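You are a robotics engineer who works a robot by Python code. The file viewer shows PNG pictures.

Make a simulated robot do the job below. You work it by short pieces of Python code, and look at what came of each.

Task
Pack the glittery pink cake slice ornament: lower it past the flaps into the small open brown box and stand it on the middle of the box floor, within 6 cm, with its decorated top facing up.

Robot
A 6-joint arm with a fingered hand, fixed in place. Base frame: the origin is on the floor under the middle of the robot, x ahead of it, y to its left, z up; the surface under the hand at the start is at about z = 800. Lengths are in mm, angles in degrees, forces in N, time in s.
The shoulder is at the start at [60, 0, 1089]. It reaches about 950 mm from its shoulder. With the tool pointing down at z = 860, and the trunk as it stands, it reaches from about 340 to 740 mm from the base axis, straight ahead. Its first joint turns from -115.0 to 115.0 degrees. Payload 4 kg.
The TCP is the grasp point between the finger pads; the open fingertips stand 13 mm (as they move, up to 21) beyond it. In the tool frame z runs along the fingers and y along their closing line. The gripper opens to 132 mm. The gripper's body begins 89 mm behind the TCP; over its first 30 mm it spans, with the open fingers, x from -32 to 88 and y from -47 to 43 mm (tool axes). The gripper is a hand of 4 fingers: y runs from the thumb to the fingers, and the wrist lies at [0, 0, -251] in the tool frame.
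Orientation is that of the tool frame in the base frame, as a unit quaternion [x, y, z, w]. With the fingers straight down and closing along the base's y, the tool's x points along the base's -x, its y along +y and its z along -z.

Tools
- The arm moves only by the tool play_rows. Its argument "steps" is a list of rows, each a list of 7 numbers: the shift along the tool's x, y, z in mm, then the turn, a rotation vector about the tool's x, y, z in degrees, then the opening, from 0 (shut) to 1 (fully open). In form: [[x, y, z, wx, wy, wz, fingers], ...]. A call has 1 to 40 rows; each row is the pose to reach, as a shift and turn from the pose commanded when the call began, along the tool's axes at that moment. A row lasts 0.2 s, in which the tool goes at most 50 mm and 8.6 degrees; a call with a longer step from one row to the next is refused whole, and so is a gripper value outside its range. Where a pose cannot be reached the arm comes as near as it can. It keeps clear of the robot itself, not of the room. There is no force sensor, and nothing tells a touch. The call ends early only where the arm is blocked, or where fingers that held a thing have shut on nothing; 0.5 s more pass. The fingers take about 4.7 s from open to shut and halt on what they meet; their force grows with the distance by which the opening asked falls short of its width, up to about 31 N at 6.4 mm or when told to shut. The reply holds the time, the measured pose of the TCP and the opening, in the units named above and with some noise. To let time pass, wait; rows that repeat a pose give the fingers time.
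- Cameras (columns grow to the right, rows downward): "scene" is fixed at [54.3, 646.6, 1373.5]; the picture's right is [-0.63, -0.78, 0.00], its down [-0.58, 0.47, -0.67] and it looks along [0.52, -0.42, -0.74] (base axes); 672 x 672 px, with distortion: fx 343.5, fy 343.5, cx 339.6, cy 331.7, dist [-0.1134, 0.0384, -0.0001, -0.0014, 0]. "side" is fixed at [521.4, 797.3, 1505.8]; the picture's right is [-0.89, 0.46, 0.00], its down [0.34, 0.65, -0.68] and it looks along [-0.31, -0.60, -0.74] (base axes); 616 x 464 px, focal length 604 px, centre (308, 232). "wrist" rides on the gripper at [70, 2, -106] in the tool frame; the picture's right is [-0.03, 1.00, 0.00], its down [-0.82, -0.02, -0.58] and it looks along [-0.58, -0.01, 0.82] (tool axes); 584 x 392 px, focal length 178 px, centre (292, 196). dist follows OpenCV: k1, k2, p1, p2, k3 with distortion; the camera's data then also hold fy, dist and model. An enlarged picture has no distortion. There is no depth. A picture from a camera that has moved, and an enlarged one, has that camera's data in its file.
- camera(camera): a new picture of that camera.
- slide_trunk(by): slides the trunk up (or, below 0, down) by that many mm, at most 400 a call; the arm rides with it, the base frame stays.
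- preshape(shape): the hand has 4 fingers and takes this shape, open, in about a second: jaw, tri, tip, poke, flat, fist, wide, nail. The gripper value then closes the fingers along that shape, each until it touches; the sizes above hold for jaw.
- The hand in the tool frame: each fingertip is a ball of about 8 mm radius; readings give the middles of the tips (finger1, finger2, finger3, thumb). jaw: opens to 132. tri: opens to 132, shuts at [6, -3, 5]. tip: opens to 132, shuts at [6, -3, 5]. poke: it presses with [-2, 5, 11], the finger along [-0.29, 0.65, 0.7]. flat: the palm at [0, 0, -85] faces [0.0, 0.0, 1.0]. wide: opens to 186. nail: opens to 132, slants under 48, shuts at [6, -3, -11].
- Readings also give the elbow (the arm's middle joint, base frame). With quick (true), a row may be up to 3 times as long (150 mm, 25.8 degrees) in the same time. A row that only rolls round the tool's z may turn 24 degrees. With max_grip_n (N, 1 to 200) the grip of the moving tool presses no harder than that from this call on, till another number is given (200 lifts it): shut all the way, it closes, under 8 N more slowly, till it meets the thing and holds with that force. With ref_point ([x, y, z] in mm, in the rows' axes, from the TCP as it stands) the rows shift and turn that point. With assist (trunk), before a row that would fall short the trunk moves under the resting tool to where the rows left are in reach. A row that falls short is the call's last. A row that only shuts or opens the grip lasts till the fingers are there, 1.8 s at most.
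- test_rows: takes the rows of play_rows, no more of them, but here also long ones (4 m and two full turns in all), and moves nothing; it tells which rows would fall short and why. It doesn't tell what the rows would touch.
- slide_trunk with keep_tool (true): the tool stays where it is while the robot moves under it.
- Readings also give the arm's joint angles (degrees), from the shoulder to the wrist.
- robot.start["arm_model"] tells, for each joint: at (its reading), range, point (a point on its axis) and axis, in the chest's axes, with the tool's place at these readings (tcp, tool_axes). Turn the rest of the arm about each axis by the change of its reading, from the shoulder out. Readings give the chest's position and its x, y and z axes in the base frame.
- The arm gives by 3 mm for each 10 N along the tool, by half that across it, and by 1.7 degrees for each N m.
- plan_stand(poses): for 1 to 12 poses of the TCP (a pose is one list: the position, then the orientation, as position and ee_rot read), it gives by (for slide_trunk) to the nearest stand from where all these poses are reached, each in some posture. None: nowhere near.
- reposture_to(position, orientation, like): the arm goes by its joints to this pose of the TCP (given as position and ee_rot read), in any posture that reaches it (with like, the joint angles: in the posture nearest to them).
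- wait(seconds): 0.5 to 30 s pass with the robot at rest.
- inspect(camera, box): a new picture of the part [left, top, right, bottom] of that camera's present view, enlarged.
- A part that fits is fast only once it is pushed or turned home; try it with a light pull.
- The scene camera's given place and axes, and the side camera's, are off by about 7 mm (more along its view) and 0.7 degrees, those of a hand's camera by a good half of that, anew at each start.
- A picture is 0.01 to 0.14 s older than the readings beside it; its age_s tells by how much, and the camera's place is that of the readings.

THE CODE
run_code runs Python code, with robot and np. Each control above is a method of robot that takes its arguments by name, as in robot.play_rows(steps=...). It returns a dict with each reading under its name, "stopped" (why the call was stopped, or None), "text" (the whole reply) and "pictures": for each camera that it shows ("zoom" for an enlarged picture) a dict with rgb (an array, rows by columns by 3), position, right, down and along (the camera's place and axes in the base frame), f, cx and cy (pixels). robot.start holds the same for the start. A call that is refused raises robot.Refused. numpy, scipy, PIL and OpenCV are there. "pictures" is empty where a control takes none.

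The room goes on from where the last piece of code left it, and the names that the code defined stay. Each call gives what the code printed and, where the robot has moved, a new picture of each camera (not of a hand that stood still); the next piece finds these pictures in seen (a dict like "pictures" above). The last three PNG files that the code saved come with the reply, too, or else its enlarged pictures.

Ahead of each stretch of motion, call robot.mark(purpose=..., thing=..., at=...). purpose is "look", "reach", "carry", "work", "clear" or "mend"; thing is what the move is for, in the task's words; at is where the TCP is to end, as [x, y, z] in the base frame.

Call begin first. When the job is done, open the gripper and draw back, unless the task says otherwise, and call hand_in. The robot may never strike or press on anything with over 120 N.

Request:
begin()

```text
The code runs in /workdir/runs/start0.
clock: 0.0
position: [285.5, 260.8, 1098.6]
ee_rot: [-0.001, 1.0, 0.0, 0.0]
grip_width: 131.8
shape: jaw
fingertips: [[17.3, 73.4, 4.8], [-18.1, 74.1, 5.1], [-18.2, -74.4, 4.5], [18.5, -73.9, 4.7]]
joint angles: [-49.3, 4.8, 0.0, 116.6, 0.0, 58.6, -40.7]
elbow: [106.1, 51.0, 1472.4]
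trunk travel left (down, up): [-796.0, 194.0]
chest position: [-0.5, -0.8, 1088.8]
chest axes: [[1.0, 0.0, 0.0], [0.0, 1.0, 0.0], [0.0, 0.0, 1.0]]
at 0 s; pictures: scene, wrist, side
```

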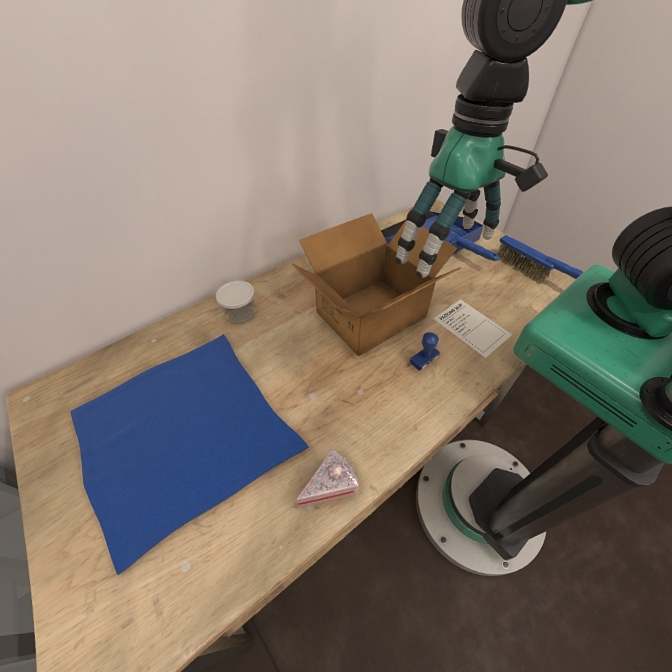

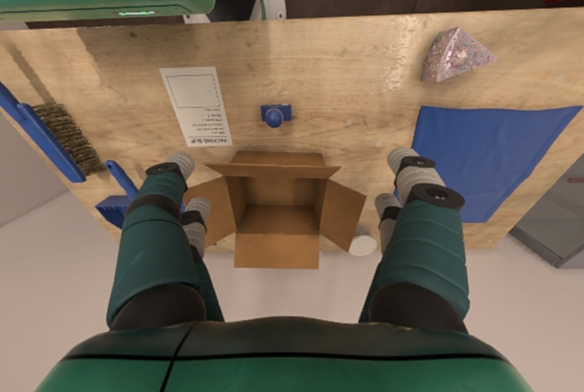

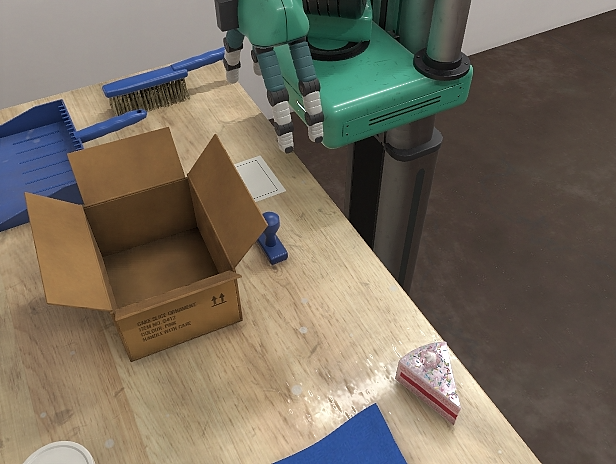

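```python
from PIL import Image
import cv2
print({k:v for k,v in robot.start.items() if k not in ('pictures',)})
S=robot.start['pictures']
for k,p in S.items():
    print(k,{a:b for a,b in p.items() if a!='rgb'})
Z={}
def zoom(name,cam,box):
    r=robot.inspect(camera=cam,box=box)
    p=r['pictures']['zoom']
    Z[name]=p
    Image.fromarray(p['rgb']).save(name+'.png')
    print(name,p['rgb'].shape,{a:b for a,b in p.items() if a!='rgb'})
    return p
zoom('sc_cake','scene',[275,425,385,535]);
zoom('sd_cake','side',[375,330,485,435]);
zoom('wr_cake','wrist',[410,10,510,100]);
```

```text
{'stopped': None, 'text': 'clock: 0.0\nposition: [285.5, 260.8, 1098.6]\nee_rot: [-0.001, 1.0, 0.0, 0.0]\ngrip_width: 131.8\nshape: jaw\nfingertips: [[17.3, 73.4, 4.8], [-18.1, 74.1, 5.1], [-18.2, -74.4, 4.5], [18.5, -73.9, 4.7]]\njoint angles: [-49.3, 4.8, 0.0, 116.6, 0.0, 58.6, -40.7]\nelbow: [106.1, 51.0, 1472.4]\ntrunk travel left (down, up): [-796.0, 194.0]\nchest position: [-0.5, -0.8, 1088.8]\nchest axes: [[1.0, 0.0, 0.0], [0.0, 1.0, 0.0], [0.0, 0.0, 1.0]]', 'clock': 0.0, 'position': [285.5, 260.8, 1098.6], 'ee_rot': [-0.001, 1.0, 0.0, 0.0], 'grip_width': 131.8, 'shape': 'jaw', 'fingertips': [[17.3, 73.4, 4.8], [-18.1, 74.1, 5.1], [-18.2, -74.4, 4.5], [18.5, -73.9, 4.7]], 'joint angles': [-49.3, 4.8, 0.0, 116.6, 0.0, 58.6, -40.7], 'elbow': [106.1, 51.0, 1472.4], 'trunk travel left (down, up)': [-796.0, 194.0], 'chest position': [-0.5, -0.8, 1088.8], 'chest axes': [[1.0, 0.0, 0.0], [0.0, 1.0, 0.0], [0.0, 0.0, 1.0]], 'arm_model': {'at': [-49.27, 4.84, 0.0, 116.55, 0.0, 58.6, -40.73], 'range': [[-112.0, 112.0], [-18.0, 155.0], [0.0, 0.0], [2.0, 147.0], [-164.0, 164.0], [-115.0, 115.0], [-172.0, 172.0]], 'point': [[60.0, 0.0, -100.0], [60.0, 0.0, 0.0], [66.4, 7.5, 116.5], [105.7, 53.1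, 385.3], [171.9, 129.9, 367.1], [285.5, 262.0, 260.7], [285.5, 262.0, 190.7]], 'axis': [[0.0, 0.0, -1.0], [-0.7578, 0.6525, 0.0], [0.0, 0.0, 0.0], [-0.7578, 0.6525, 0.0], [0.5569, 0.6469, -0.521], [-0.7578, 0.6524, 0.0], [0.0, -0.0001, -1.0]], 'slides': [False, False, False, False, False, False, False], 'tcp': [285.5, 261.9, 9.4], 'tool_axes': [[-1.0, -0.0001, 0.0], [-0.0001, 1.0, -0.0001], [0.0, -0.0001, -1.0]]}}
scene {'position': array([  54.3,  646.6, 1373.5]), 'right': array([-0.6277, -0.7785,  0.    ]), 'down': array([-0.5785,  0.4664, -0.6692]), 'along': array([ 0.5209, -0.42  , -0.7431]), 'f': 343.5, 'cx': 339.6, 'cy': 331.7, 'fy': 343.5, 'dist': array([-1.134e-01,  3.840e-02, -1.000e-04, -1.400e-03,  0.000e+00]), 'model': 'radial', 'age_s': 0.025}
wrist {'position': array([ 214.4,  263. , 1204.5]), 'right': array([ 2.470e-02,  9.997e-01, -7.000e-04]), 'down': array([ 0.8166, -0.0198,  0.5769]), 'along': array([ 0.5767, -0.0149, -0.8168]), 'f': 177.6, 'cx': 292.0, 'cy': 196.0, 'age_s': 0.027}
side {'position': array([ 521.4,  797.3, 1505.8]), 'right': array([-0.8859,  0.4638,  0.    ]), 'down': array([ 0.3418,  0.6528, -0.6761]), 'along': array([-0.3136, -0.599 , -0.7368]), 'f': 604.5, 'cx': 308.0, 'cy': 232.0, 'age_s': 0.043}
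sc_cake (672, 672, 3) {'position': array([  54.3,  646.6, 1373.5]), 'right': array([-0.6277, -0.7785,  0.    ]), 'down': array([-0.5785,  0.4664, -0.6692]), 'along': array([ 0.5209, -0.42  , -0.7431]), 'f': 1961.0, 'cx': 392.1, 'cy': -537.4, 'age_s': 0.025}
sd_cake (464, 616, 3) {'position': array([ 521.4,  797.3, 1505.8]), 'right': array([-0.8859,  0.4638,  0.    ]), 'down': array([ 0.3418,  0.6528, -0.6761]), 'along': array([-0.3136, -0.599 , -0.7368]), 'f': 2671.3, 'cx': -231.1, 'cy': -433.1, 'age_s': 0.043}
wr_cake (392, 584, 3) {'position': array([ 214.4,  263. , 1204.5]), 'right': array([ 2.470e-02,  9.997e-01, -7.000e-04]), 'down': array([ 0.8166, -0.0198,  0.5769]), 'along': array([ 0.5767, -0.0149, -0.8168]), 'f': 773.5, 'cx': -439.7, 'cy': 810.1, 'age_s': 0.027}
at 0 s; pictures: sc_cake.png, sd_cake.png, wr_cake.png
```

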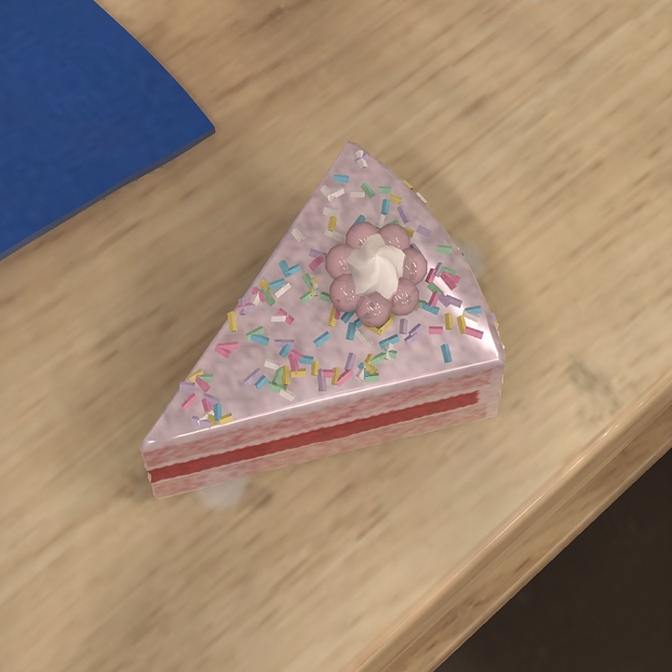

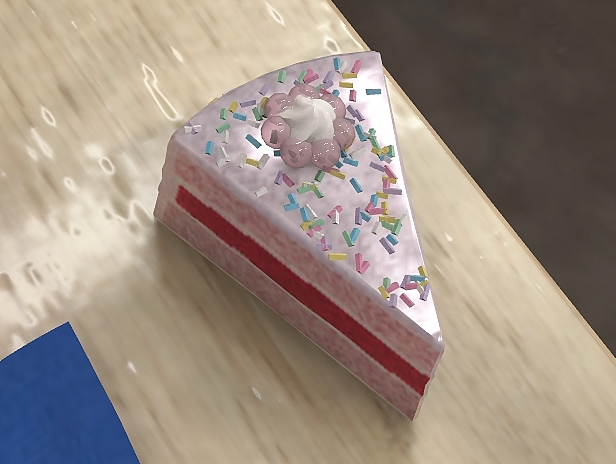

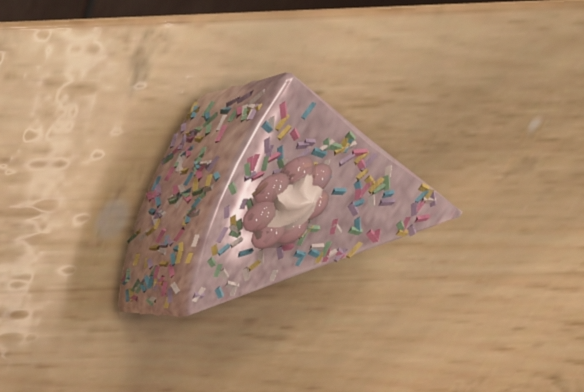

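```python
def ray(p,u,v):
    if 'dist' in p:
        K=np.array([[p['f'],0,p['cx']],[0,p.get('fy',p['f']),p['cy']],[0,0,1]])
        x,y=cv2.undistortPoints(np.array([[[u,v]]],float),K,np.array(p['dist']))[0,0]
    else:
        x=(u-p['cx'])/p['f'];y=(v-p['cy'])/p['f']
    d=x*np.array(p['right'])+y*np.array(p['down'])+np.array(p['along'])
    return np.array(p['position'],float),d/np.linalg.norm(d)
def tri(obs):
    A=np.zeros((3,3));b=np.zeros(3);R=[]
    for p,u,v in obs:
        o,d=ray(p,u,v);M=np.eye(3)-np.outer(d,d);A+=M;b+=M@o;R.append((o,M))
    X=np.linalg.solve(A,b)
    return X.round(1),[round(float(np.linalg.norm(M@(X-o))),1) for o,M in R]
def onz(p,u,v,z):
    o,d=ray(p,u,v);return (o+d*(z-o[2])/d[2]).round(1)
def proj(p,X):
    X=np.atleast_2d(X)-np.array(p['position'])
    c=np.stack([X@p['right'],X@p['down'],X@p['along']],1)
    if 'dist' in p:
        K=np.array([[p['f'],0,p['cx']],[0,p.get('fy',p['f']),p['cy']],[0,0,1]])
        return cv2.projectPoints(c,np.zeros(3),np.zeros(3),K,np.array(p['dist']))[0][:,0]
    return np.stack([c[:,0]/c[:,2]*p['f']+p['cx'],c[:,1]/c[:,2]*p['f']+p['cy']],1)
a,b,c=Z['sc_cake'],Z['sd_cake'],Z['wr_cake']
print('tip top',tri([(a,141,444),(b,443,343),(c,463,212)]))
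print('far corner top',tri([(a,350,141),(b,171,136),(c,188,316)]))
print('near corner top',tri([(a,502,360),(b,380,52),(c,289,72)]))
print('tip bottom',tri([(a,156,499),(b,415,420)]))
print('far corner bottom',tri([(b,155,218),(c,119,309)]))
print('near corner bottom',tri([(a,497,414),(c,195,101)]))
print('cream',tri([(a,377,259),(b,312,104),(c,311,189)]))
zoom('sc_box','scene',[280,195,470,375]);
zoom('sd_box','side',[10,115,290,375]);
zoom('wr_box','wrist',[175,135,385,280]);
```

```text
tip top (array([208.6, 596.9, 843.4]), [7.0, 7.2, 1.7])
far corner top (array([238.2, 509.5, 842.5]), [5.3, 5.9, 1.0])
near corner top (array([168.1, 513.9, 840.8]), [5.7, 6.3, 1.4])
tip bottom (array([209. , 597.9, 798.8]), [7.2, 7.2])
far corner bottom (array([238.7, 506.2, 800.2]), [2.3, 2.3])
near corner bottom (array([167.5, 517.6, 788.3]), [0.0, 0.0])
cream (array([202.7, 526.1, 857. ]), [6.0, 6.9, 3.2])
sc_box (672, 672, 3) {'position': array([  54.3,  646.6, 1373.5]), 'right': array([-0.6277, -0.7785,  0.    ]), 'down': array([-0.5785,  0.4664, -0.6692]), 'along': array([ 0.5209, -0.42  , -0.7431]), 'f': 1178.7, 'cx': 208.1, 'cy': 502.9, 'age_s': 0.025}
sd_box (464, 616, 3) {'position': array([ 521.4,  797.3, 1505.8]), 'right': array([-0.8859,  0.4638,  0.    ]), 'down': array([ 0.3418,  0.6528, -0.6761]), 'along': array([-0.3136, -0.599 , -0.7368]), 'f': 1078.8, 'cx': 549.7, 'cy': 208.8, 'age_s': 0.043}
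wr_box (392, 584, 3) {'position': array([ 214.4,  263. , 1204.5]), 'right': array([ 2.470e-02,  9.997e-01, -7.000e-04]), 'down': array([ 0.8166, -0.0198,  0.5769]), 'along': array([ 0.5767, -0.0149, -0.8168]), 'f': 480.1, 'cx': 324.4, 'cy': 164.9, 'age_s': 0.027}
at 0 s; pictures: sc_box.png, sd_box.png, wr_box.png
```

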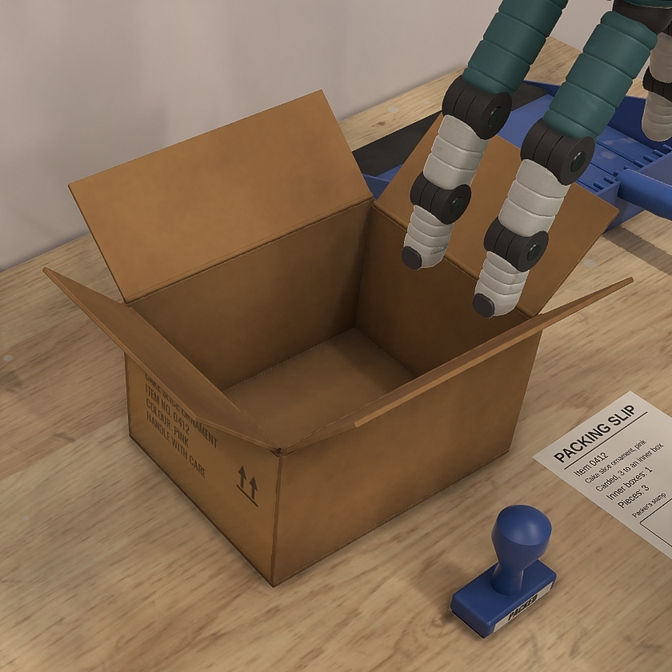

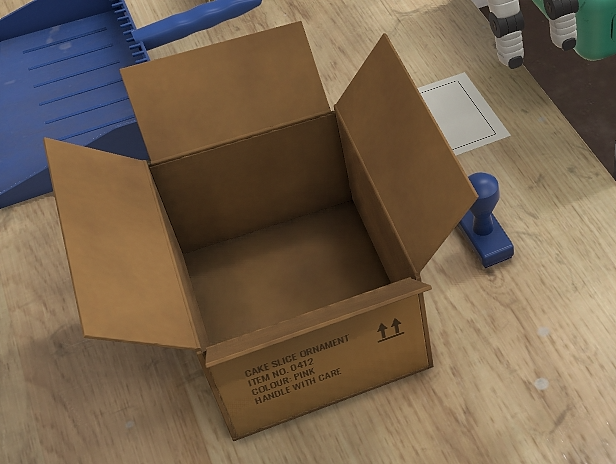

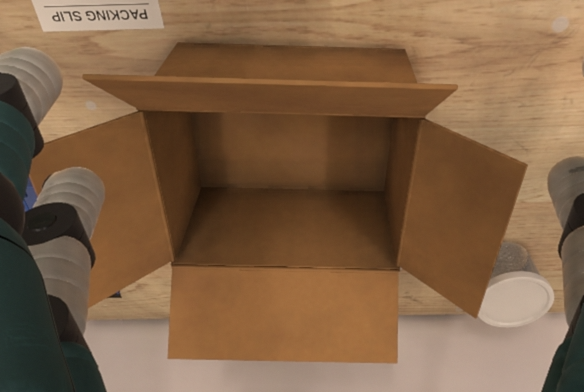

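```python
zoom('sc_f','scene',[385,170,515,300]);
zoom('sd_f','side',[205,40,345,165]);
from scipy.spatial.transform import Rotation as Rot
R0=Rot.from_quat(robot.start['ee_rot']);P0=np.array(robot.start['position'])
tips=P0+R0.apply(np.array(robot.start['fingertips']))
print(tips)
print(proj(Z['sc_f'],tips));print(proj(Z['sd_f'],tips));print(proj(S['wrist'],tips))
Image.fromarray(S['wrist']['rgb']).resize((1168,784),Image.LANCZOS).save('w0.png')
```

```text
sc_f (672, 672, 3) {'position': array([  54.3,  646.6, 1373.5]), 'right': array([-0.6277, -0.7785,  0.    ]), 'down': array([-0.5785,  0.4664, -0.6692]), 'along': array([ 0.5209, -0.42  , -0.7431]), 'f': 1654.4, 'cx': -219.6, 'cy': 822.8, 'age_s': 0.025}
sd_f (464, 616, 3) {'position': array([ 521.4,  797.3, 1505.8]), 'right': array([-0.8859,  0.4638,  0.    ]), 'down': array([ 0.3418,  0.6528, -0.6761]), 'along': array([-0.3136, -0.599 , -0.7368]), 'f': 2243.9, 'cx': 430.5, 'cy': 712.7, 'age_s': 0.043}
[[ 268.05323475  334.16525323 1093.8       ]
 [ 303.45176395  334.93605176 1093.5       ]
 [ 303.84876345  186.43654876 1094.1       ]
 [ 267.14783685  186.86314784 1093.9       ]]
[[180.97750016 520.87041091]
 [ 84.76660941 462.38482792]
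 [408.63822737 286.76083329]
 [505.54977233 336.41928427]]
[[463.24647437 337.68510703]
 [356.64427407 375.4001573 ]
 [154.86301173 120.04343672]
 [257.07429983  92.71838105]]
[[399.10017258 164.32068751]
 [385.48377704 205.14710272]
 [199.71573783 209.50954309]
 [183.11108866 167.99051688]]
at 0 s; pictures: sc_f.png, sd_f.png, w0.png
```

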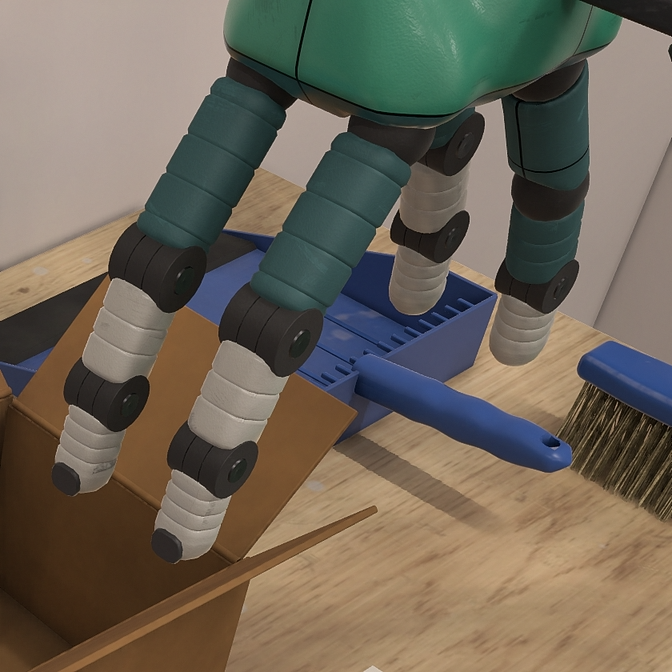

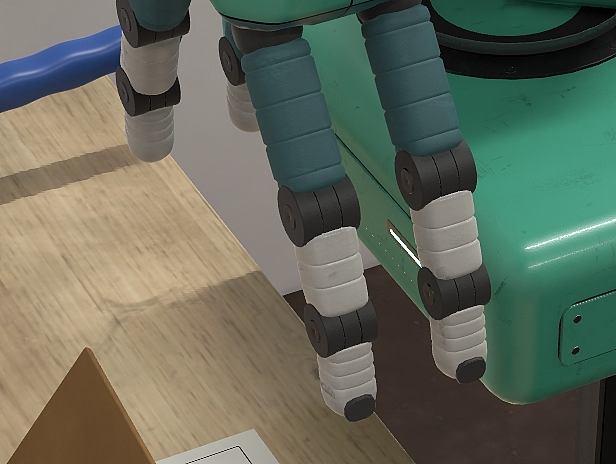

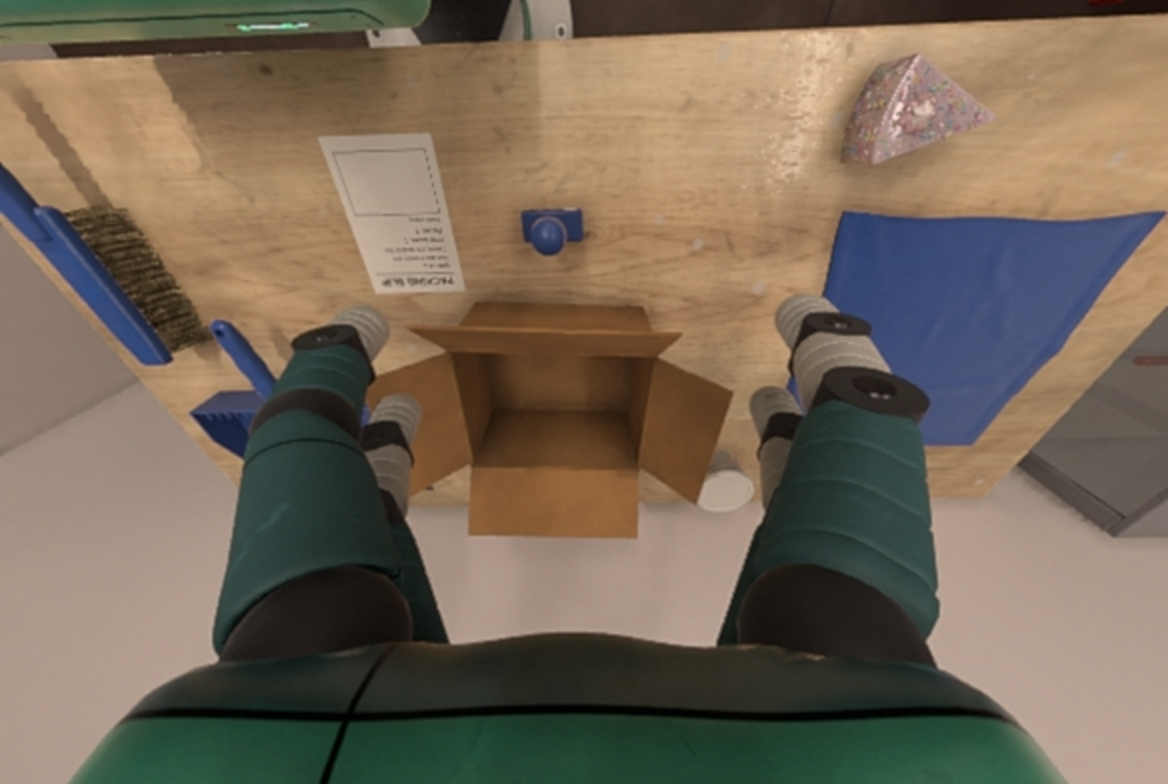

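```python
from scipy.optimize import least_squares
Z['w0']=S['wrist'];Z['sc0']=S['scene'];Z['sd0']=S['side']
def camof(n): return 0 if n.startswith('sc') else 1 if n.startswith('sd') else 2
pts={
'tipT':[('sc_cake',141,444),('sd_cake',443,343),('wr_cake',463,212)],
'farT':[('sc_cake',350,141),('sd_cake',171,136),('wr_cake',188,316)],
'nearT':[('sc_cake',502,360),('sd_cake',380,52),('wr_cake',289,72)],
'tipB':[('sc_cake',156,499),('sd_cake',415,420)],
'farB':[('sd_cake',155,218),('wr_cake',119,309)],
'nearB':[('sc_cake',497,414),('wr_cake',195,101)],
'rimNL':[('sc_box',281,449),('sd_box',418,279),('wr_box',424,118)],
'rimNR':[('sd_box',334,110),('wr_box',140,111)],
'rimFL':[('sc_box',127,304),('sd_box',200,350),('wr_box',399,268)],
'rimFR':[('sc_box',373,200),('sd_box',150,163),('wr_box',172,264)],
'botNL':[('sc_box',274,586),('sd_box',433,367),('wr_box',406,49)],
'botNR':[('sc_box',508,453),('wr_box',177,42)],
'botFL':[('sc_box',130,436),('sd_box',234,440)],
'inFR':[('sc_box',356,327),('sd_box',185,252),('wr_box',201,187)],
'flFL':[('sc_box',69,184),('sd_box',84,336),('wr_box',397,363)],
'flFR':[('sc_box',322,90),('sd_box',45,138),('wr_box',168,358)],
'flNL':[('sc_box',356,423),('sd_box',477,198),('wr_box',457,86)],
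'flNR':[('sc_box',632,279),('sd_box',386,34),('wr_box',83,75)],
'flLN':[('sc_box',197,418),('sd_box',431,287),('wr_box',527,164)],
'flLF':[('sc_box',44,269),('sd_box',205,364),('wr_box',478,317)],
'flRN':[('sc_box',617,208),('sd_box',301,22)],
'flRF':[('sc_box',441,113),('sd_box',121,69)],
'cloth':[('sc_cake',215,129),('sd_cake',68,322),('w0',421.5,105.5)],
}
known=[(tips[0],[('sc_f',187,532),('sd_f',459,353),('w0',401.5,160.5)]),
(tips[1],[('sc_f',84,467),('sd_f',348,391),('w0',386,204)]),
(tips[2],[('sc_f',417,287),('sd_f',150,138),('w0',200,207)]),
(tips[3],[('sc_f',519,339),('sd_f',251,109),('w0',181.5,165.5)])]
names=list(pts)
X0=np.array([tri([(Z[n],u,v) for n,u,v in pts[k]])[0] for k in names])
def corr(p,c):
    q=dict(p);B=np.array([p['right'],p['down'],p['along']]).T
    B2=B@Rot.from_rotvec(np.radians(c[3:])).as_matrix()
    q['position']=np.array(p['position'])+B@c[:3]
    q['right'],q['down'],q['along']=B2.T
    return q
f0=[343.5,604.5,177.6]
def res(x):
    C=x[:18].reshape(3,6);X=x[18:].reshape(-1,3);r=[]
    for k,Xi in zip(names,X):
        for n,u,v in pts[k]:
            i=camof(n);r+=list((proj(corr(Z[n],C[i]),Xi)[0]-[u,v])*f0[i]/Z[n]['f']/0.6)
    for Xi,ob in known:
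        for n,u,v in ob:
            i=camof(n);r+=list((proj(corr(Z[n],C[i]),Xi)[0]-[u,v])*f0[i]/Z[n]['f']/1.2)
    for i,s in enumerate([1,1,.55]):
        r+=list(C[i,:3]/(np.array([4,4,7])*s))+list(C[i,3:]/(0.45*s))
    return np.array(r)
sol=least_squares(res,np.r_[np.zeros(18),X0.ravel()],loss='soft_l1')
C=sol.x[:18].reshape(3,6);X=dict(zip(names,sol.x[18:].reshape(-1,3)))
np.set_printoptions(suppress=True,precision=2)
print(C,sol.cost,np.abs(sol.fun).max())
for k in X:print(k,X[k])
```

```text
[[ 1.78 -1.74 17.78  0.24  0.26 -0.37]
 [ 1.26 -1.54 -4.69  0.19  0.04  0.21]
 [-0.43  1.88  1.37 -0.02  0.03  0.12]] 21.14520753412485 4.570731265936853
tipT [210.46 591.24 850.04]
farT [239.33 505.18 849.54]
nearT [170.69 509.78 848.69]
tipB [210.32 591.73 804.84]
farB [239.33 505.4  804.12]
nearB [171.6  509.03 802.5 ]
rimNL [381.55 327.83 916.11]
rimNR [371.29 133.88 916.87]
rimFL [532.9  318.34 916.36]
rimFR [519.53 125.15 917.23]
botNL [377.86 329.11 804.93]
botNR [366.47 131.41 803.69]
botFL [535.05 319.78 804.74]
inFR [518.9  127.05 811.36]
flFL [592.72 315.05 967.25]
flFR [581.02 120.79 967.47]
flNL [330.45 329.36 975.03]
flNR [318.73 135.91 976.47]
flLN [387.21 380.4  967.38]
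flLF [531.88 372.51 968.57]
flRN [371.43  80.37 970.19]
flRF [514.44  76.56 972.6 ]
cloth [280.8  522.68 806.93]
at 0 s; pictures: none, as the robot has not moved
```

```python
def cz(n): return corr(Z[n],C[camof(n)])
for nm,o1,o2 in [('f1 distal',(215,463),(455,290)),('f1 mid',(272,330),(436,175)),('f2 distal',(107,400),(341,328)),('f2 mid',(158,266),(319,211)),('f3 distal',(430,233),(148,92))]:
    P,e=tri([(cz('sc_f'),*o1),(cz('sd_f'),*o2)]);print(nm,R0.inv().apply(P-P0),e)
tip=(X['tipT']+X['tipB'])[:2]/2
back=(X['farT']+X['nearT'])[:2]/2
ax=(tip-back)/np.linalg.norm(tip-back)
yaw=np.degrees(np.arctan2(-ax[0],ax[1]))
G=tip-59.8*ax
print('axis',ax,yaw,'grasp',G)
def Rdown(yaw): return Rot.from_euler('z',yaw,degrees=True)*Rot.from_quat([0,1,0,0])
cmd={'P':P0.copy(),'R':R0,'g':1.0}
def rows_of(Ps,Rs,gs):
    out=[]
    for P,R,g in zip(Ps,Rs,gs):
        out.append([float(v) for v in np.r_[cmd['R'].inv().apply(np.array(P)-cmd['P']),np.degrees((cmd['R'].inv()*R).as_rotvec()),g]])
    return out
def bez(ctrl,n,R1,g1):
    ctrl=np.array([cmd['P']]+[np.array(c,float) for c in ctrl])
    ts=np.linspace(0,1,400);from math import comb
    m=len(ctrl)-1
    cur=sum(comb(m,i)*(ts**i*(1-ts)**(m-i))[:,None]*ctrl[i] for i in range(m+1))
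    L=np.r_[0,np.cumsum(np.linalg.norm(np.diff(cur,axis=0),axis=1))]
    u=np.arange(1,n+1)/n;s=3*u**2-2*u**3
    Ps=np.stack([np.interp(s*L[-1],L,cur[:,i]) for i in range(3)],1)
    dv=(cmd['R'].inv()*R1).as_rotvec()
    Rs=[cmd['R']*Rot.from_rotvec(dv*si) for si in s]
    gs=[cmd['g']+(g1-cmd['g'])*si for si in s]
    return Ps,Rs,gs
def play(path,**kw):
    Ps,Rs,gs=path
    r=robot.play_rows(steps=rows_of(Ps,Rs,gs),**kw)
    print(r['text'])
    if r['stopped'] is None: cmd.update(P=np.array(Ps[-1],float),R=Rs[-1],g=gs[-1])
    else: cmd.update(P=np.array(r['position']),R=Rot.from_quat(r['ee_rot']),g=gs[-1])
    return r
pre=np.r_[G,905]
path=bez([[G[0]+15,G[1]-60,1060],[G[0],G[1],1000],pre],14,Rdown(yaw),0.85)
print(path[0])
print(robot.test_rows(steps=rows_of(*path)+rows_of([np.r_[G,838],np.r_[G,1000],[400,330,1050],[465,226,1030],[465,226,842]],[Rdown(yaw)]*5,[.85]*5))['text'])
zoom('sc_h','scene',[420,100,570,250]);
```

```text
f1 distal [ 19.26  69.14 -14.3 ] [0.3, 0.3]
f1 mid [ 18.78  58.14 -47.5 ] [0.0, 0.0]
f2 distal [-17.94  69.26 -13.9 ] [0.5, 0.5]
f2 mid [-18.32  58.36 -47.9 ] [0.2, 0.2]
f3 distal [-18.26 -70.94 -14.5 ] [0.0, 0.0]
axis [0.06 1.  ] -3.6646840658497117 grasp [206.57 531.81]
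[[ 283.94  265.96 1097.65]
 [ 279.58  280.38 1094.87]
 [ 272.92  302.48 1090.27]
 [ 264.48  330.61 1083.7 ]
 [ 254.8   363.09 1074.86]
 [ 244.45  398.1  1063.27]
 [ 234.07  433.61 1048.25]
 [ 224.41  467.18 1028.94]
 [ 216.37  495.66 1004.73]
 [ 210.82  515.77  976.73]
 [ 207.92  526.59  948.87]
 [ 206.84  530.76  925.76]
 [ 206.59  531.74  910.47]
 [ 206.57  531.81  905.  ]]
every row is in reach
fingertips at the last pose, as now bent (base frame): [[452.0, 302.0, 836.0], [488.0, 299.0, 836.0], [478.0, 152.0, 836.0], [442.0, 154.0, 836.0]]
sc_h (672, 672, 3) {'position': array([  54.3,  646.6, 1373.5]), 'right': array([-0.63, -0.78,  0.  ]), 'down': array([-0.58,  0.47, -0.67]), 'along': array([ 0.52, -0.42, -0.74]), 'f': 1363.5, 'cx': -323.7, 'cy': 999.6, 'age_s': 0.025}
at 0 s; pictures: scene, wrist, side, sc_h.png
```

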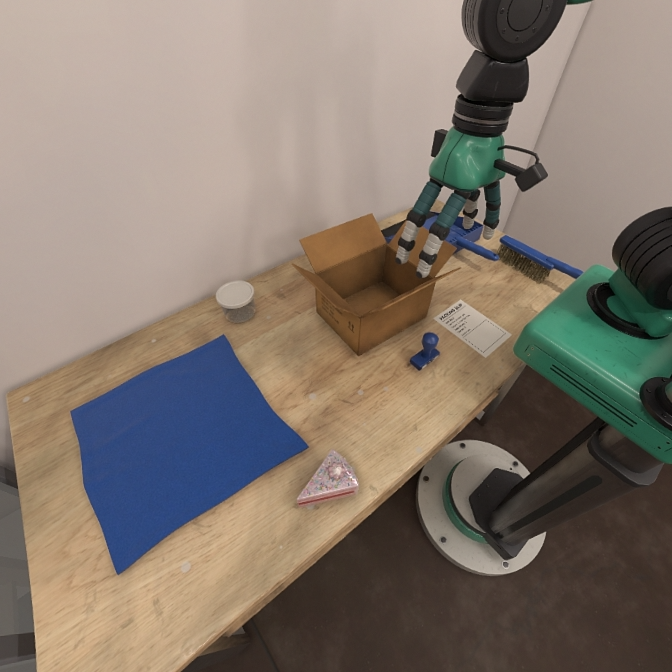

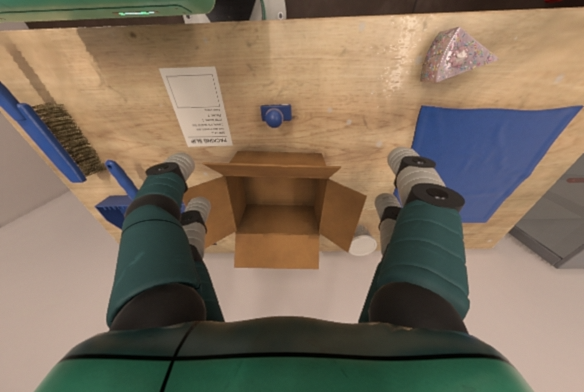

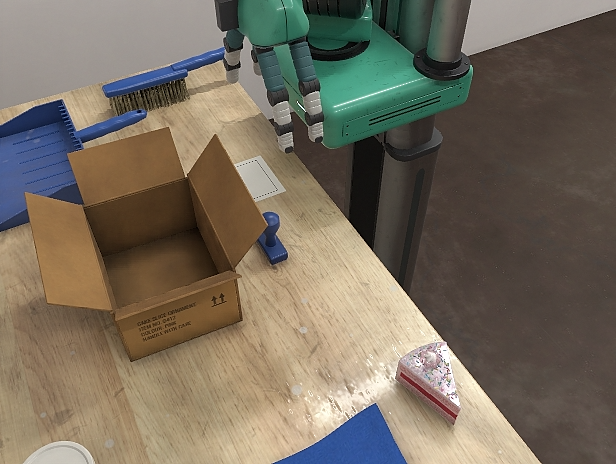

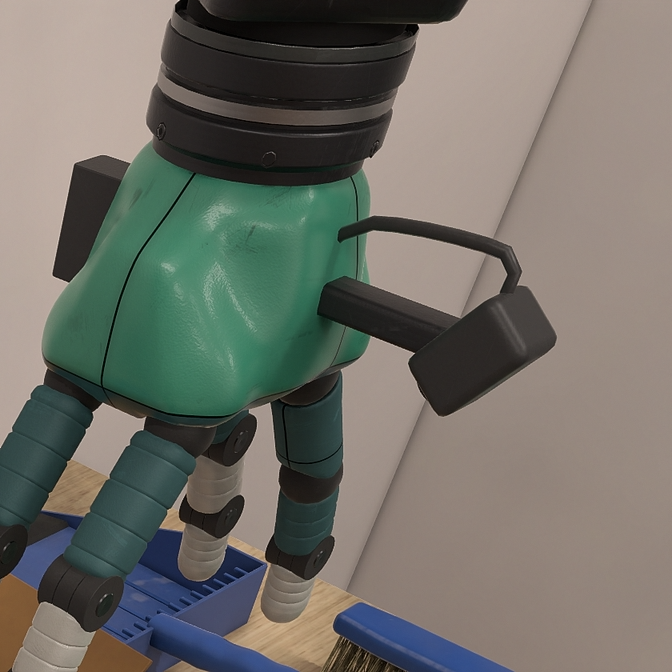

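```python
robot.mark(purpose="reach",thing="glittery pink cake slice ornament",at=[float(G[0]),float(G[1]),838.])
r=play(path)
def cake_model(tip,axd,zb,h=45.5,R=90.7,half=22.3):
    a0=np.arctan2(-axd[1],-axd[0])
    arc=[tip+R*np.array([np.cos(a0+t),np.sin(a0+t)]) for t in np.radians(np.linspace(-half,half,9))]
    o=np.array([tip]+arc)
    return np.c_[o,np.full(len(o),zb+h)],np.c_[o,np.full(len(o),zb)]
def overlay(n,polys):
    im=Z[n]['rgb'].copy()
    for po in polys:
        cv2.polylines(im,[proj(cz(n),po).round().astype(np.int32)],True,(0,255,0),1)
    Image.fromarray(im).save(n+'.png')
zoom('wr_c2','wrist',[210,90,390,210]);overlay('wr_c2',cake_model(tip,ax,803.8)[:1])
```

```text
clock: 3.3
position: [206.5, 533.6, 903.8]
ee_rot: [0.031, 1.0, 0.0, 0.001]
grip_width: 112.6
shape: jaw
fingertips: [[18.3, 63.7, 5.8], [-17.8, 64.1, 5.7], [-18.0, -63.8, 5.5], [17.8, -64.1, 4.7]]
joint angles: [-74.6, 46.3, 0.0, 86.3, -0.1, 47.4, -11.8]
elbow: [141.4, 293.6, 1330.9]
joints allow a turn about the tool's z of: [180.0, -160.0]
trunk travel left (down, up): [-796.0, 194.0]
chest position: [-0.6, -0.8, 1088.8]
chest axes: [[1.0, 0.0, 0.0001], [0.0, 1.0, 0.0], [-0.0001, 0.0, 1.0]]
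wr_c2 (392, 584, 3) {'position': array([ 137.6,  539.4, 1009.9]), 'right': array([ 0.09,  1.  , -0.  ]), 'down': array([ 0.81, -0.07,  0.58]), 'along': array([ 0.58, -0.05, -0.81]), 'f': 576.2, 'cx': 266.0, 'cy': 345.2, 'age_s': 0.044}
at 3 s; pictures: scene, wrist, side, wr_c2.png
```

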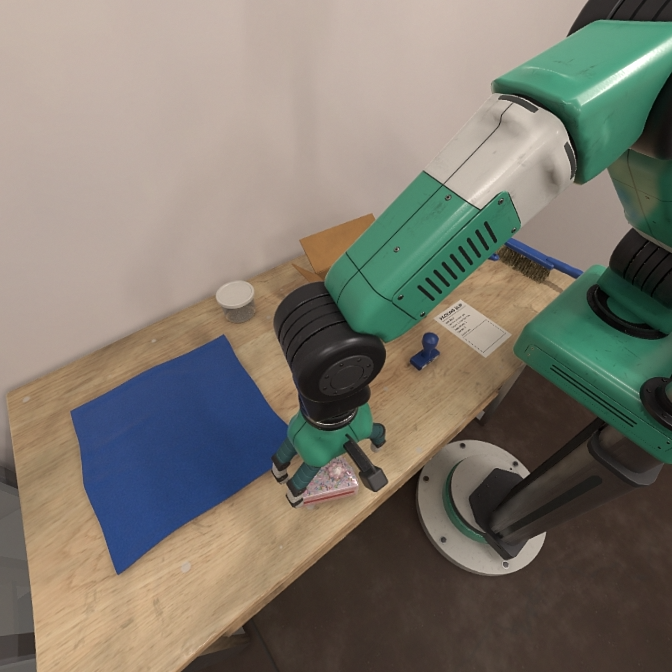

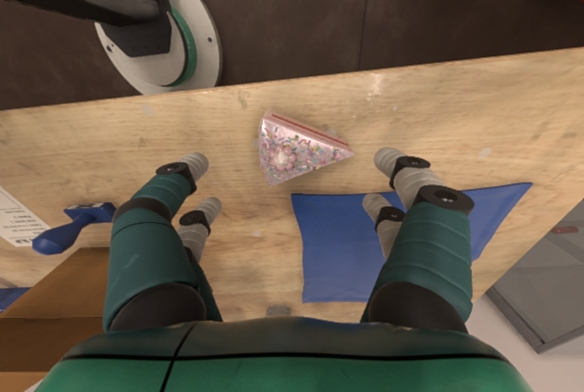

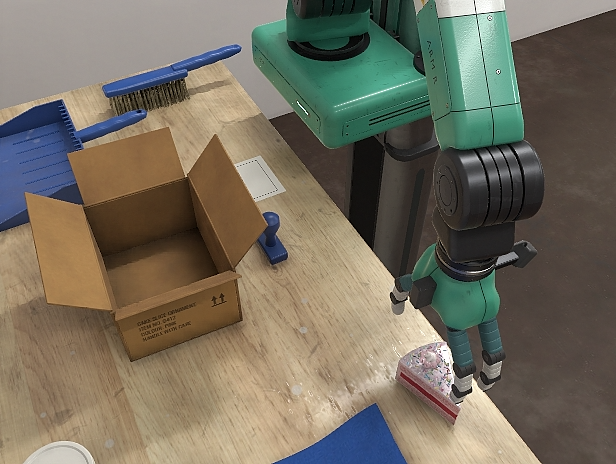

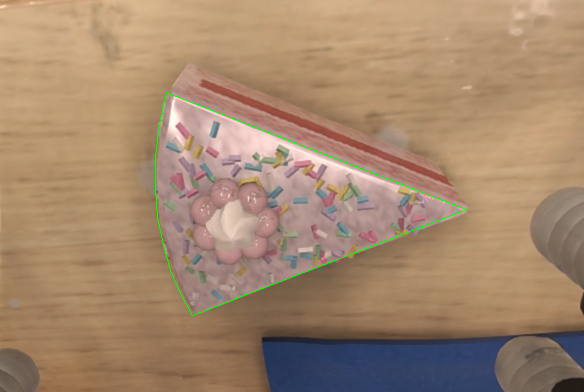

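```python
cmd['P']=cmd['P']+np.array([0,1.4,-0.6])
Ps,Rs,gs=bez([np.r_[G,836]],6,Rdown(yaw),0.72)
for g in (0.0,0.0):
    Ps=np.vstack([Ps,Ps[-1]]);Rs.append(Rs[-1]);gs.append(g)
r=play((Ps,Rs,gs),max_grip_n=12)
zoom('wr_c3','wrist',[190,100,420,254]);overlay('wr_c3',cake_model(tip,ax,803.8)[:1])
zoom('sd_c3','side',[365,320,495,435]);
zoom('sc_c3','scene',[275,425,385,535]);
```

```text
clock: 10.5
position: [208.3, 531.8, 836.2]
ee_rot: [0.031, 1.0, 0.0, 0.001]
grip_width: 57.9
shape: jaw
fingertips: [[18.0, 19.2, 4.8], [-17.8, 12.1, 6.5], [-18.0, -48.4, 4.7], [19.3, -50.1, 5.1]]
joint angles: [-74.5, 52.6, 0.0, 88.0, -0.2, 39.4, -11.8]
elbow: [149.5, 319.3, 1298.4]
joints allow a turn about the tool's z of: [180.0, -160.0]
trunk travel left (down, up): [-796.0, 194.0]
chest position: [-0.5, -0.9, 1088.7]
chest axes: [[1.0, 0.0, 0.0], [0.0, 1.0, 0.0001], [0.0, -0.0001, 1.0]]
wr_c3 (392, 584, 3) {'position': array([138.6, 538.2, 943. ]), 'right': array([ 0.09,  1.  , -0.  ]), 'down': array([ 0.81, -0.07,  0.58]), 'along': array([ 0.58, -0.05, -0.81]), 'f': 450.9, 'cx': 259.0, 'cy': 244.2, 'age_s': 0.035}
sd_c3 (464, 616, 3) {'position': array([ 521.4,  797.3, 1505.8]), 'right': array([-0.89,  0.46,  0.  ]), 'down': array([ 0.34,  0.65, -0.68]), 'along': array([-0.31, -0.6 , -0.74]), 'f': 2439.0, 'cx': -184.2, 'cy': -355.1, 'age_s': 0.018}
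sc_c3 (672, 672, 3) {'position': array([  54.3,  646.6, 1373.5]), 'right': array([-0.63, -0.78,  0.  ]), 'down': array([-0.58,  0.47, -0.67]), 'along': array([ 0.52, -0.42, -0.74]), 'f': 1961.0, 'cx': 392.1, 'cy': -537.4, 'age_s': 0.034}
at 10 s; pictures: scene, wrist, side, wr_c3.png, sd_c3.png, sc_c3.png
```

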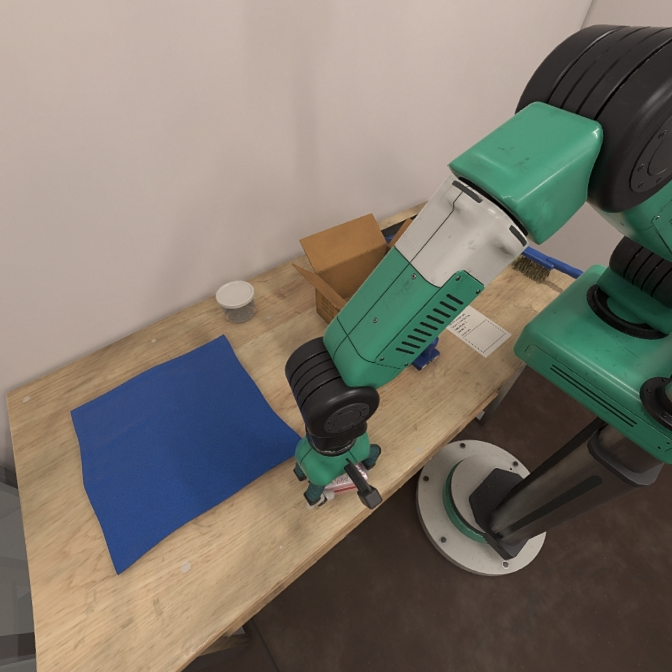

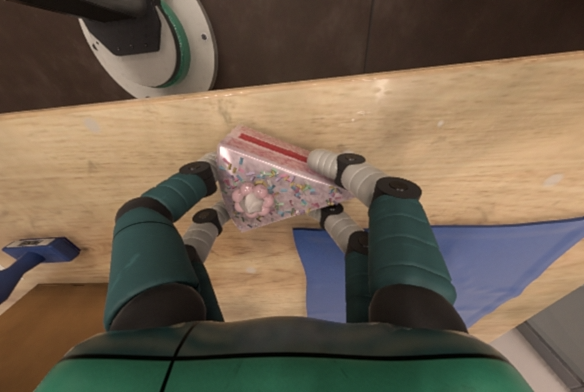

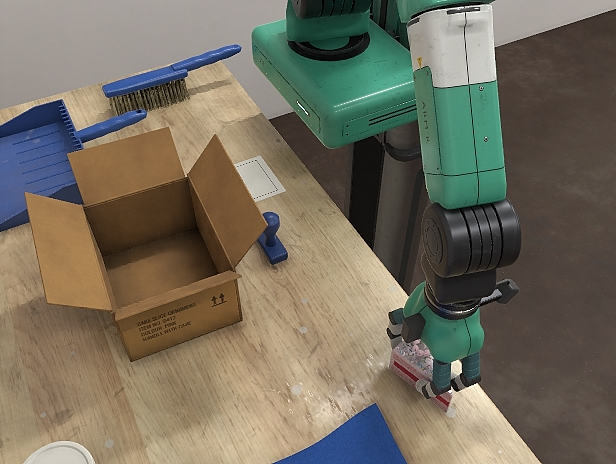

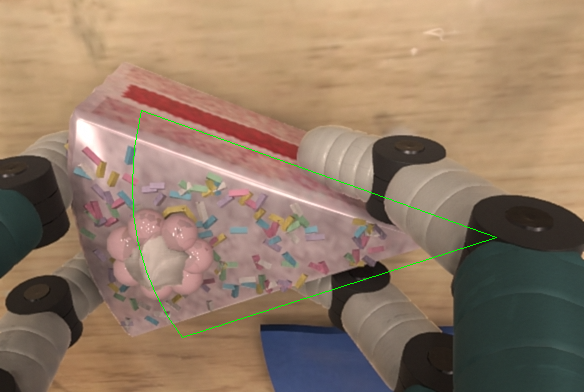

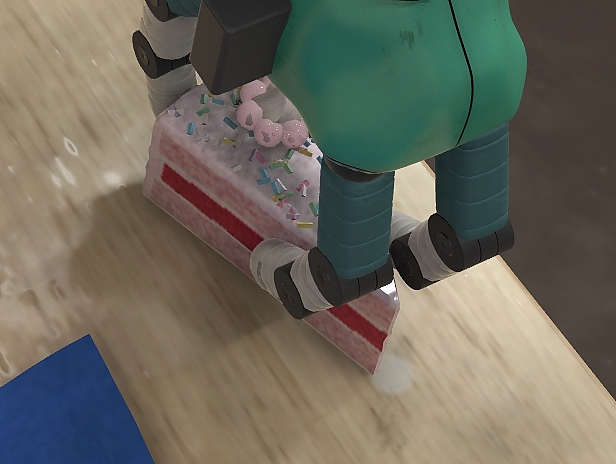

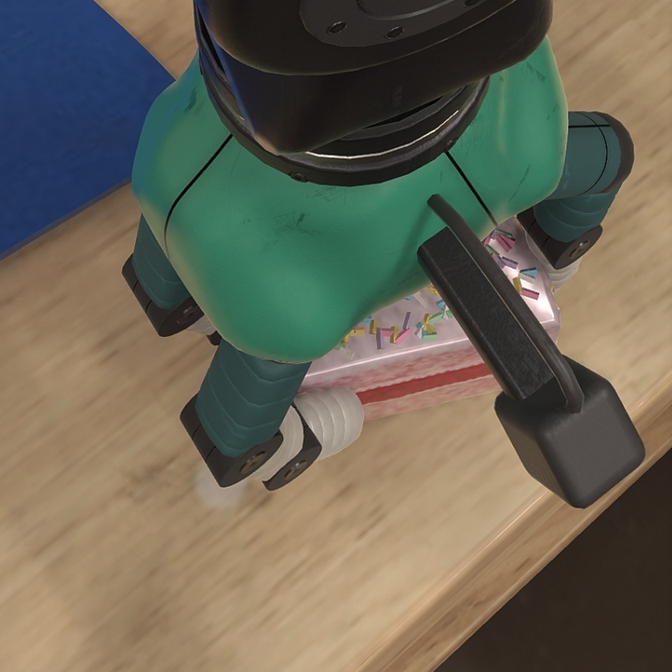

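```python
top,bot=cake_model(tip,ax,803.8)
cen=np.r_[G,826.5]
M={'tipT':top[0],'tipB':bot[0]}
i_far=1 if top[1][0]>top[-1][0] else -1
M.update(farT=top[i_far],farB=bot[i_far],nearT=top[-i_far],nearB=bot[-i_far])
def fitcake(obs,x0=None):
    def f(x):
        Rr=Rot.from_rotvec(np.radians(x[3:]));r=[]
        for k,n,u,v in obs:
            r+=list((proj(cz(n),Rr.apply(M[k]-cen)+cen+x[:3])[0]-[u,v])*f0[camof(n)]/Z[n]['f'])
        return r
    s=least_squares(f,np.zeros(6) if x0 is None else x0)
    Rr=Rot.from_rotvec(np.radians(s.x[3:]))
    print(s.x,s.fun)
    W={k:Rr.apply(M[k]-cen)+cen+s.x[:3] for k in M}
    for k in W:print(k,W[k])
    return s.x,W
x,W=fitcake([('farT','sd_c3',157,117),('farB','sd_c3',142,193),('tipT','sd_c3',401,303),('tipB','sd_c3',374,375),('nearT','wr_c3',72,112),('farT','wr_c3',131,336),('nearB','wr_c3',124,62),('nearT','sc_c3',561,319)])
```

```text
[ -0.59 -15.55   0.69   0.66  -0.85  -0.59] [ 0.37  1.54  0.37  1.74 -0.11  1.32  0.01  1.6  -1.67 -0.4  -1.64  1.5
 -0.12 -0.6  -1.38  0.83]
tipT [210.07 575.63 850.73]
tipB [210.75 576.15 805.24]
farT [238.18 489.39 850.16]
farB [238.85 489.91 804.67]
nearT [169.54 494.5  849.2 ]
nearB [170.22 495.02 803.71]
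at 10 s; pictures: none, as the robot has not moved
```

```python
T=np.array([459.,232.])
robot.mark(purpose="carry",thing="glittery pink cake slice ornament",at=[459.,232.,840.])
r=play(bez([np.r_[G,890]],5,Rdown(yaw),0.0))
zoom('wr_c4','wrist',[190,100,420,254]);
zoom('sd_c4','side',[370,295,500,410]);
```

```text
clock: 12.0
position: [207.0, 530.0, 889.4]
ee_rot: [0.031, 1.0, 0.0, 0.001]
grip_width: 57.9
shape: jaw
fingertips: [[18.0, 19.2, 4.8], [-17.8, 12.1, 6.5], [-18.0, -48.4, 4.7], [19.3, -50.1, 5.1]]
joint angles: [-74.5, 47.2, 0.0, 87.6, -0.1, 45.1, -11.8]
elbow: [142.2, 301.1, 1324.9]
joints allow a turn about the tool's z of: [180.0, -160.0]
trunk travel left (down, up): [-796.0, 194.0]
chest position: [-0.5, -0.7, 1088.7]
chest axes: [[1.0, 0.0, 0.0], [0.0, 1.0, -0.0001], [0.0, 0.0001, 1.0]]
wr_c4 (392, 584, 3) {'position': array([136.7, 537.1, 995.6]), 'right': array([ 0.09,  1.  , -0.  ]), 'down': array([ 0.81, -0.07,  0.58]), 'along': array([ 0.58, -0.05, -0.82]), 'f': 450.9, 'cx': 259.0, 'cy': 244.2, 'age_s': 0.027}
sd_c4 (464, 616, 3) {'position': array([ 521.4,  797.3, 1505.8]), 'right': array([-0.89,  0.46,  0.  ]), 'down': array([ 0.34,  0.65, -0.68]), 'along': array([-0.31, -0.6 , -0.74]), 'f': 2439.0, 'cx': -204.4, 'cy': -254.2, 'age_s': 0.044}
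at 12 s; pictures: scene, wrist, side, wr_c4.png, sd_c4.png
```

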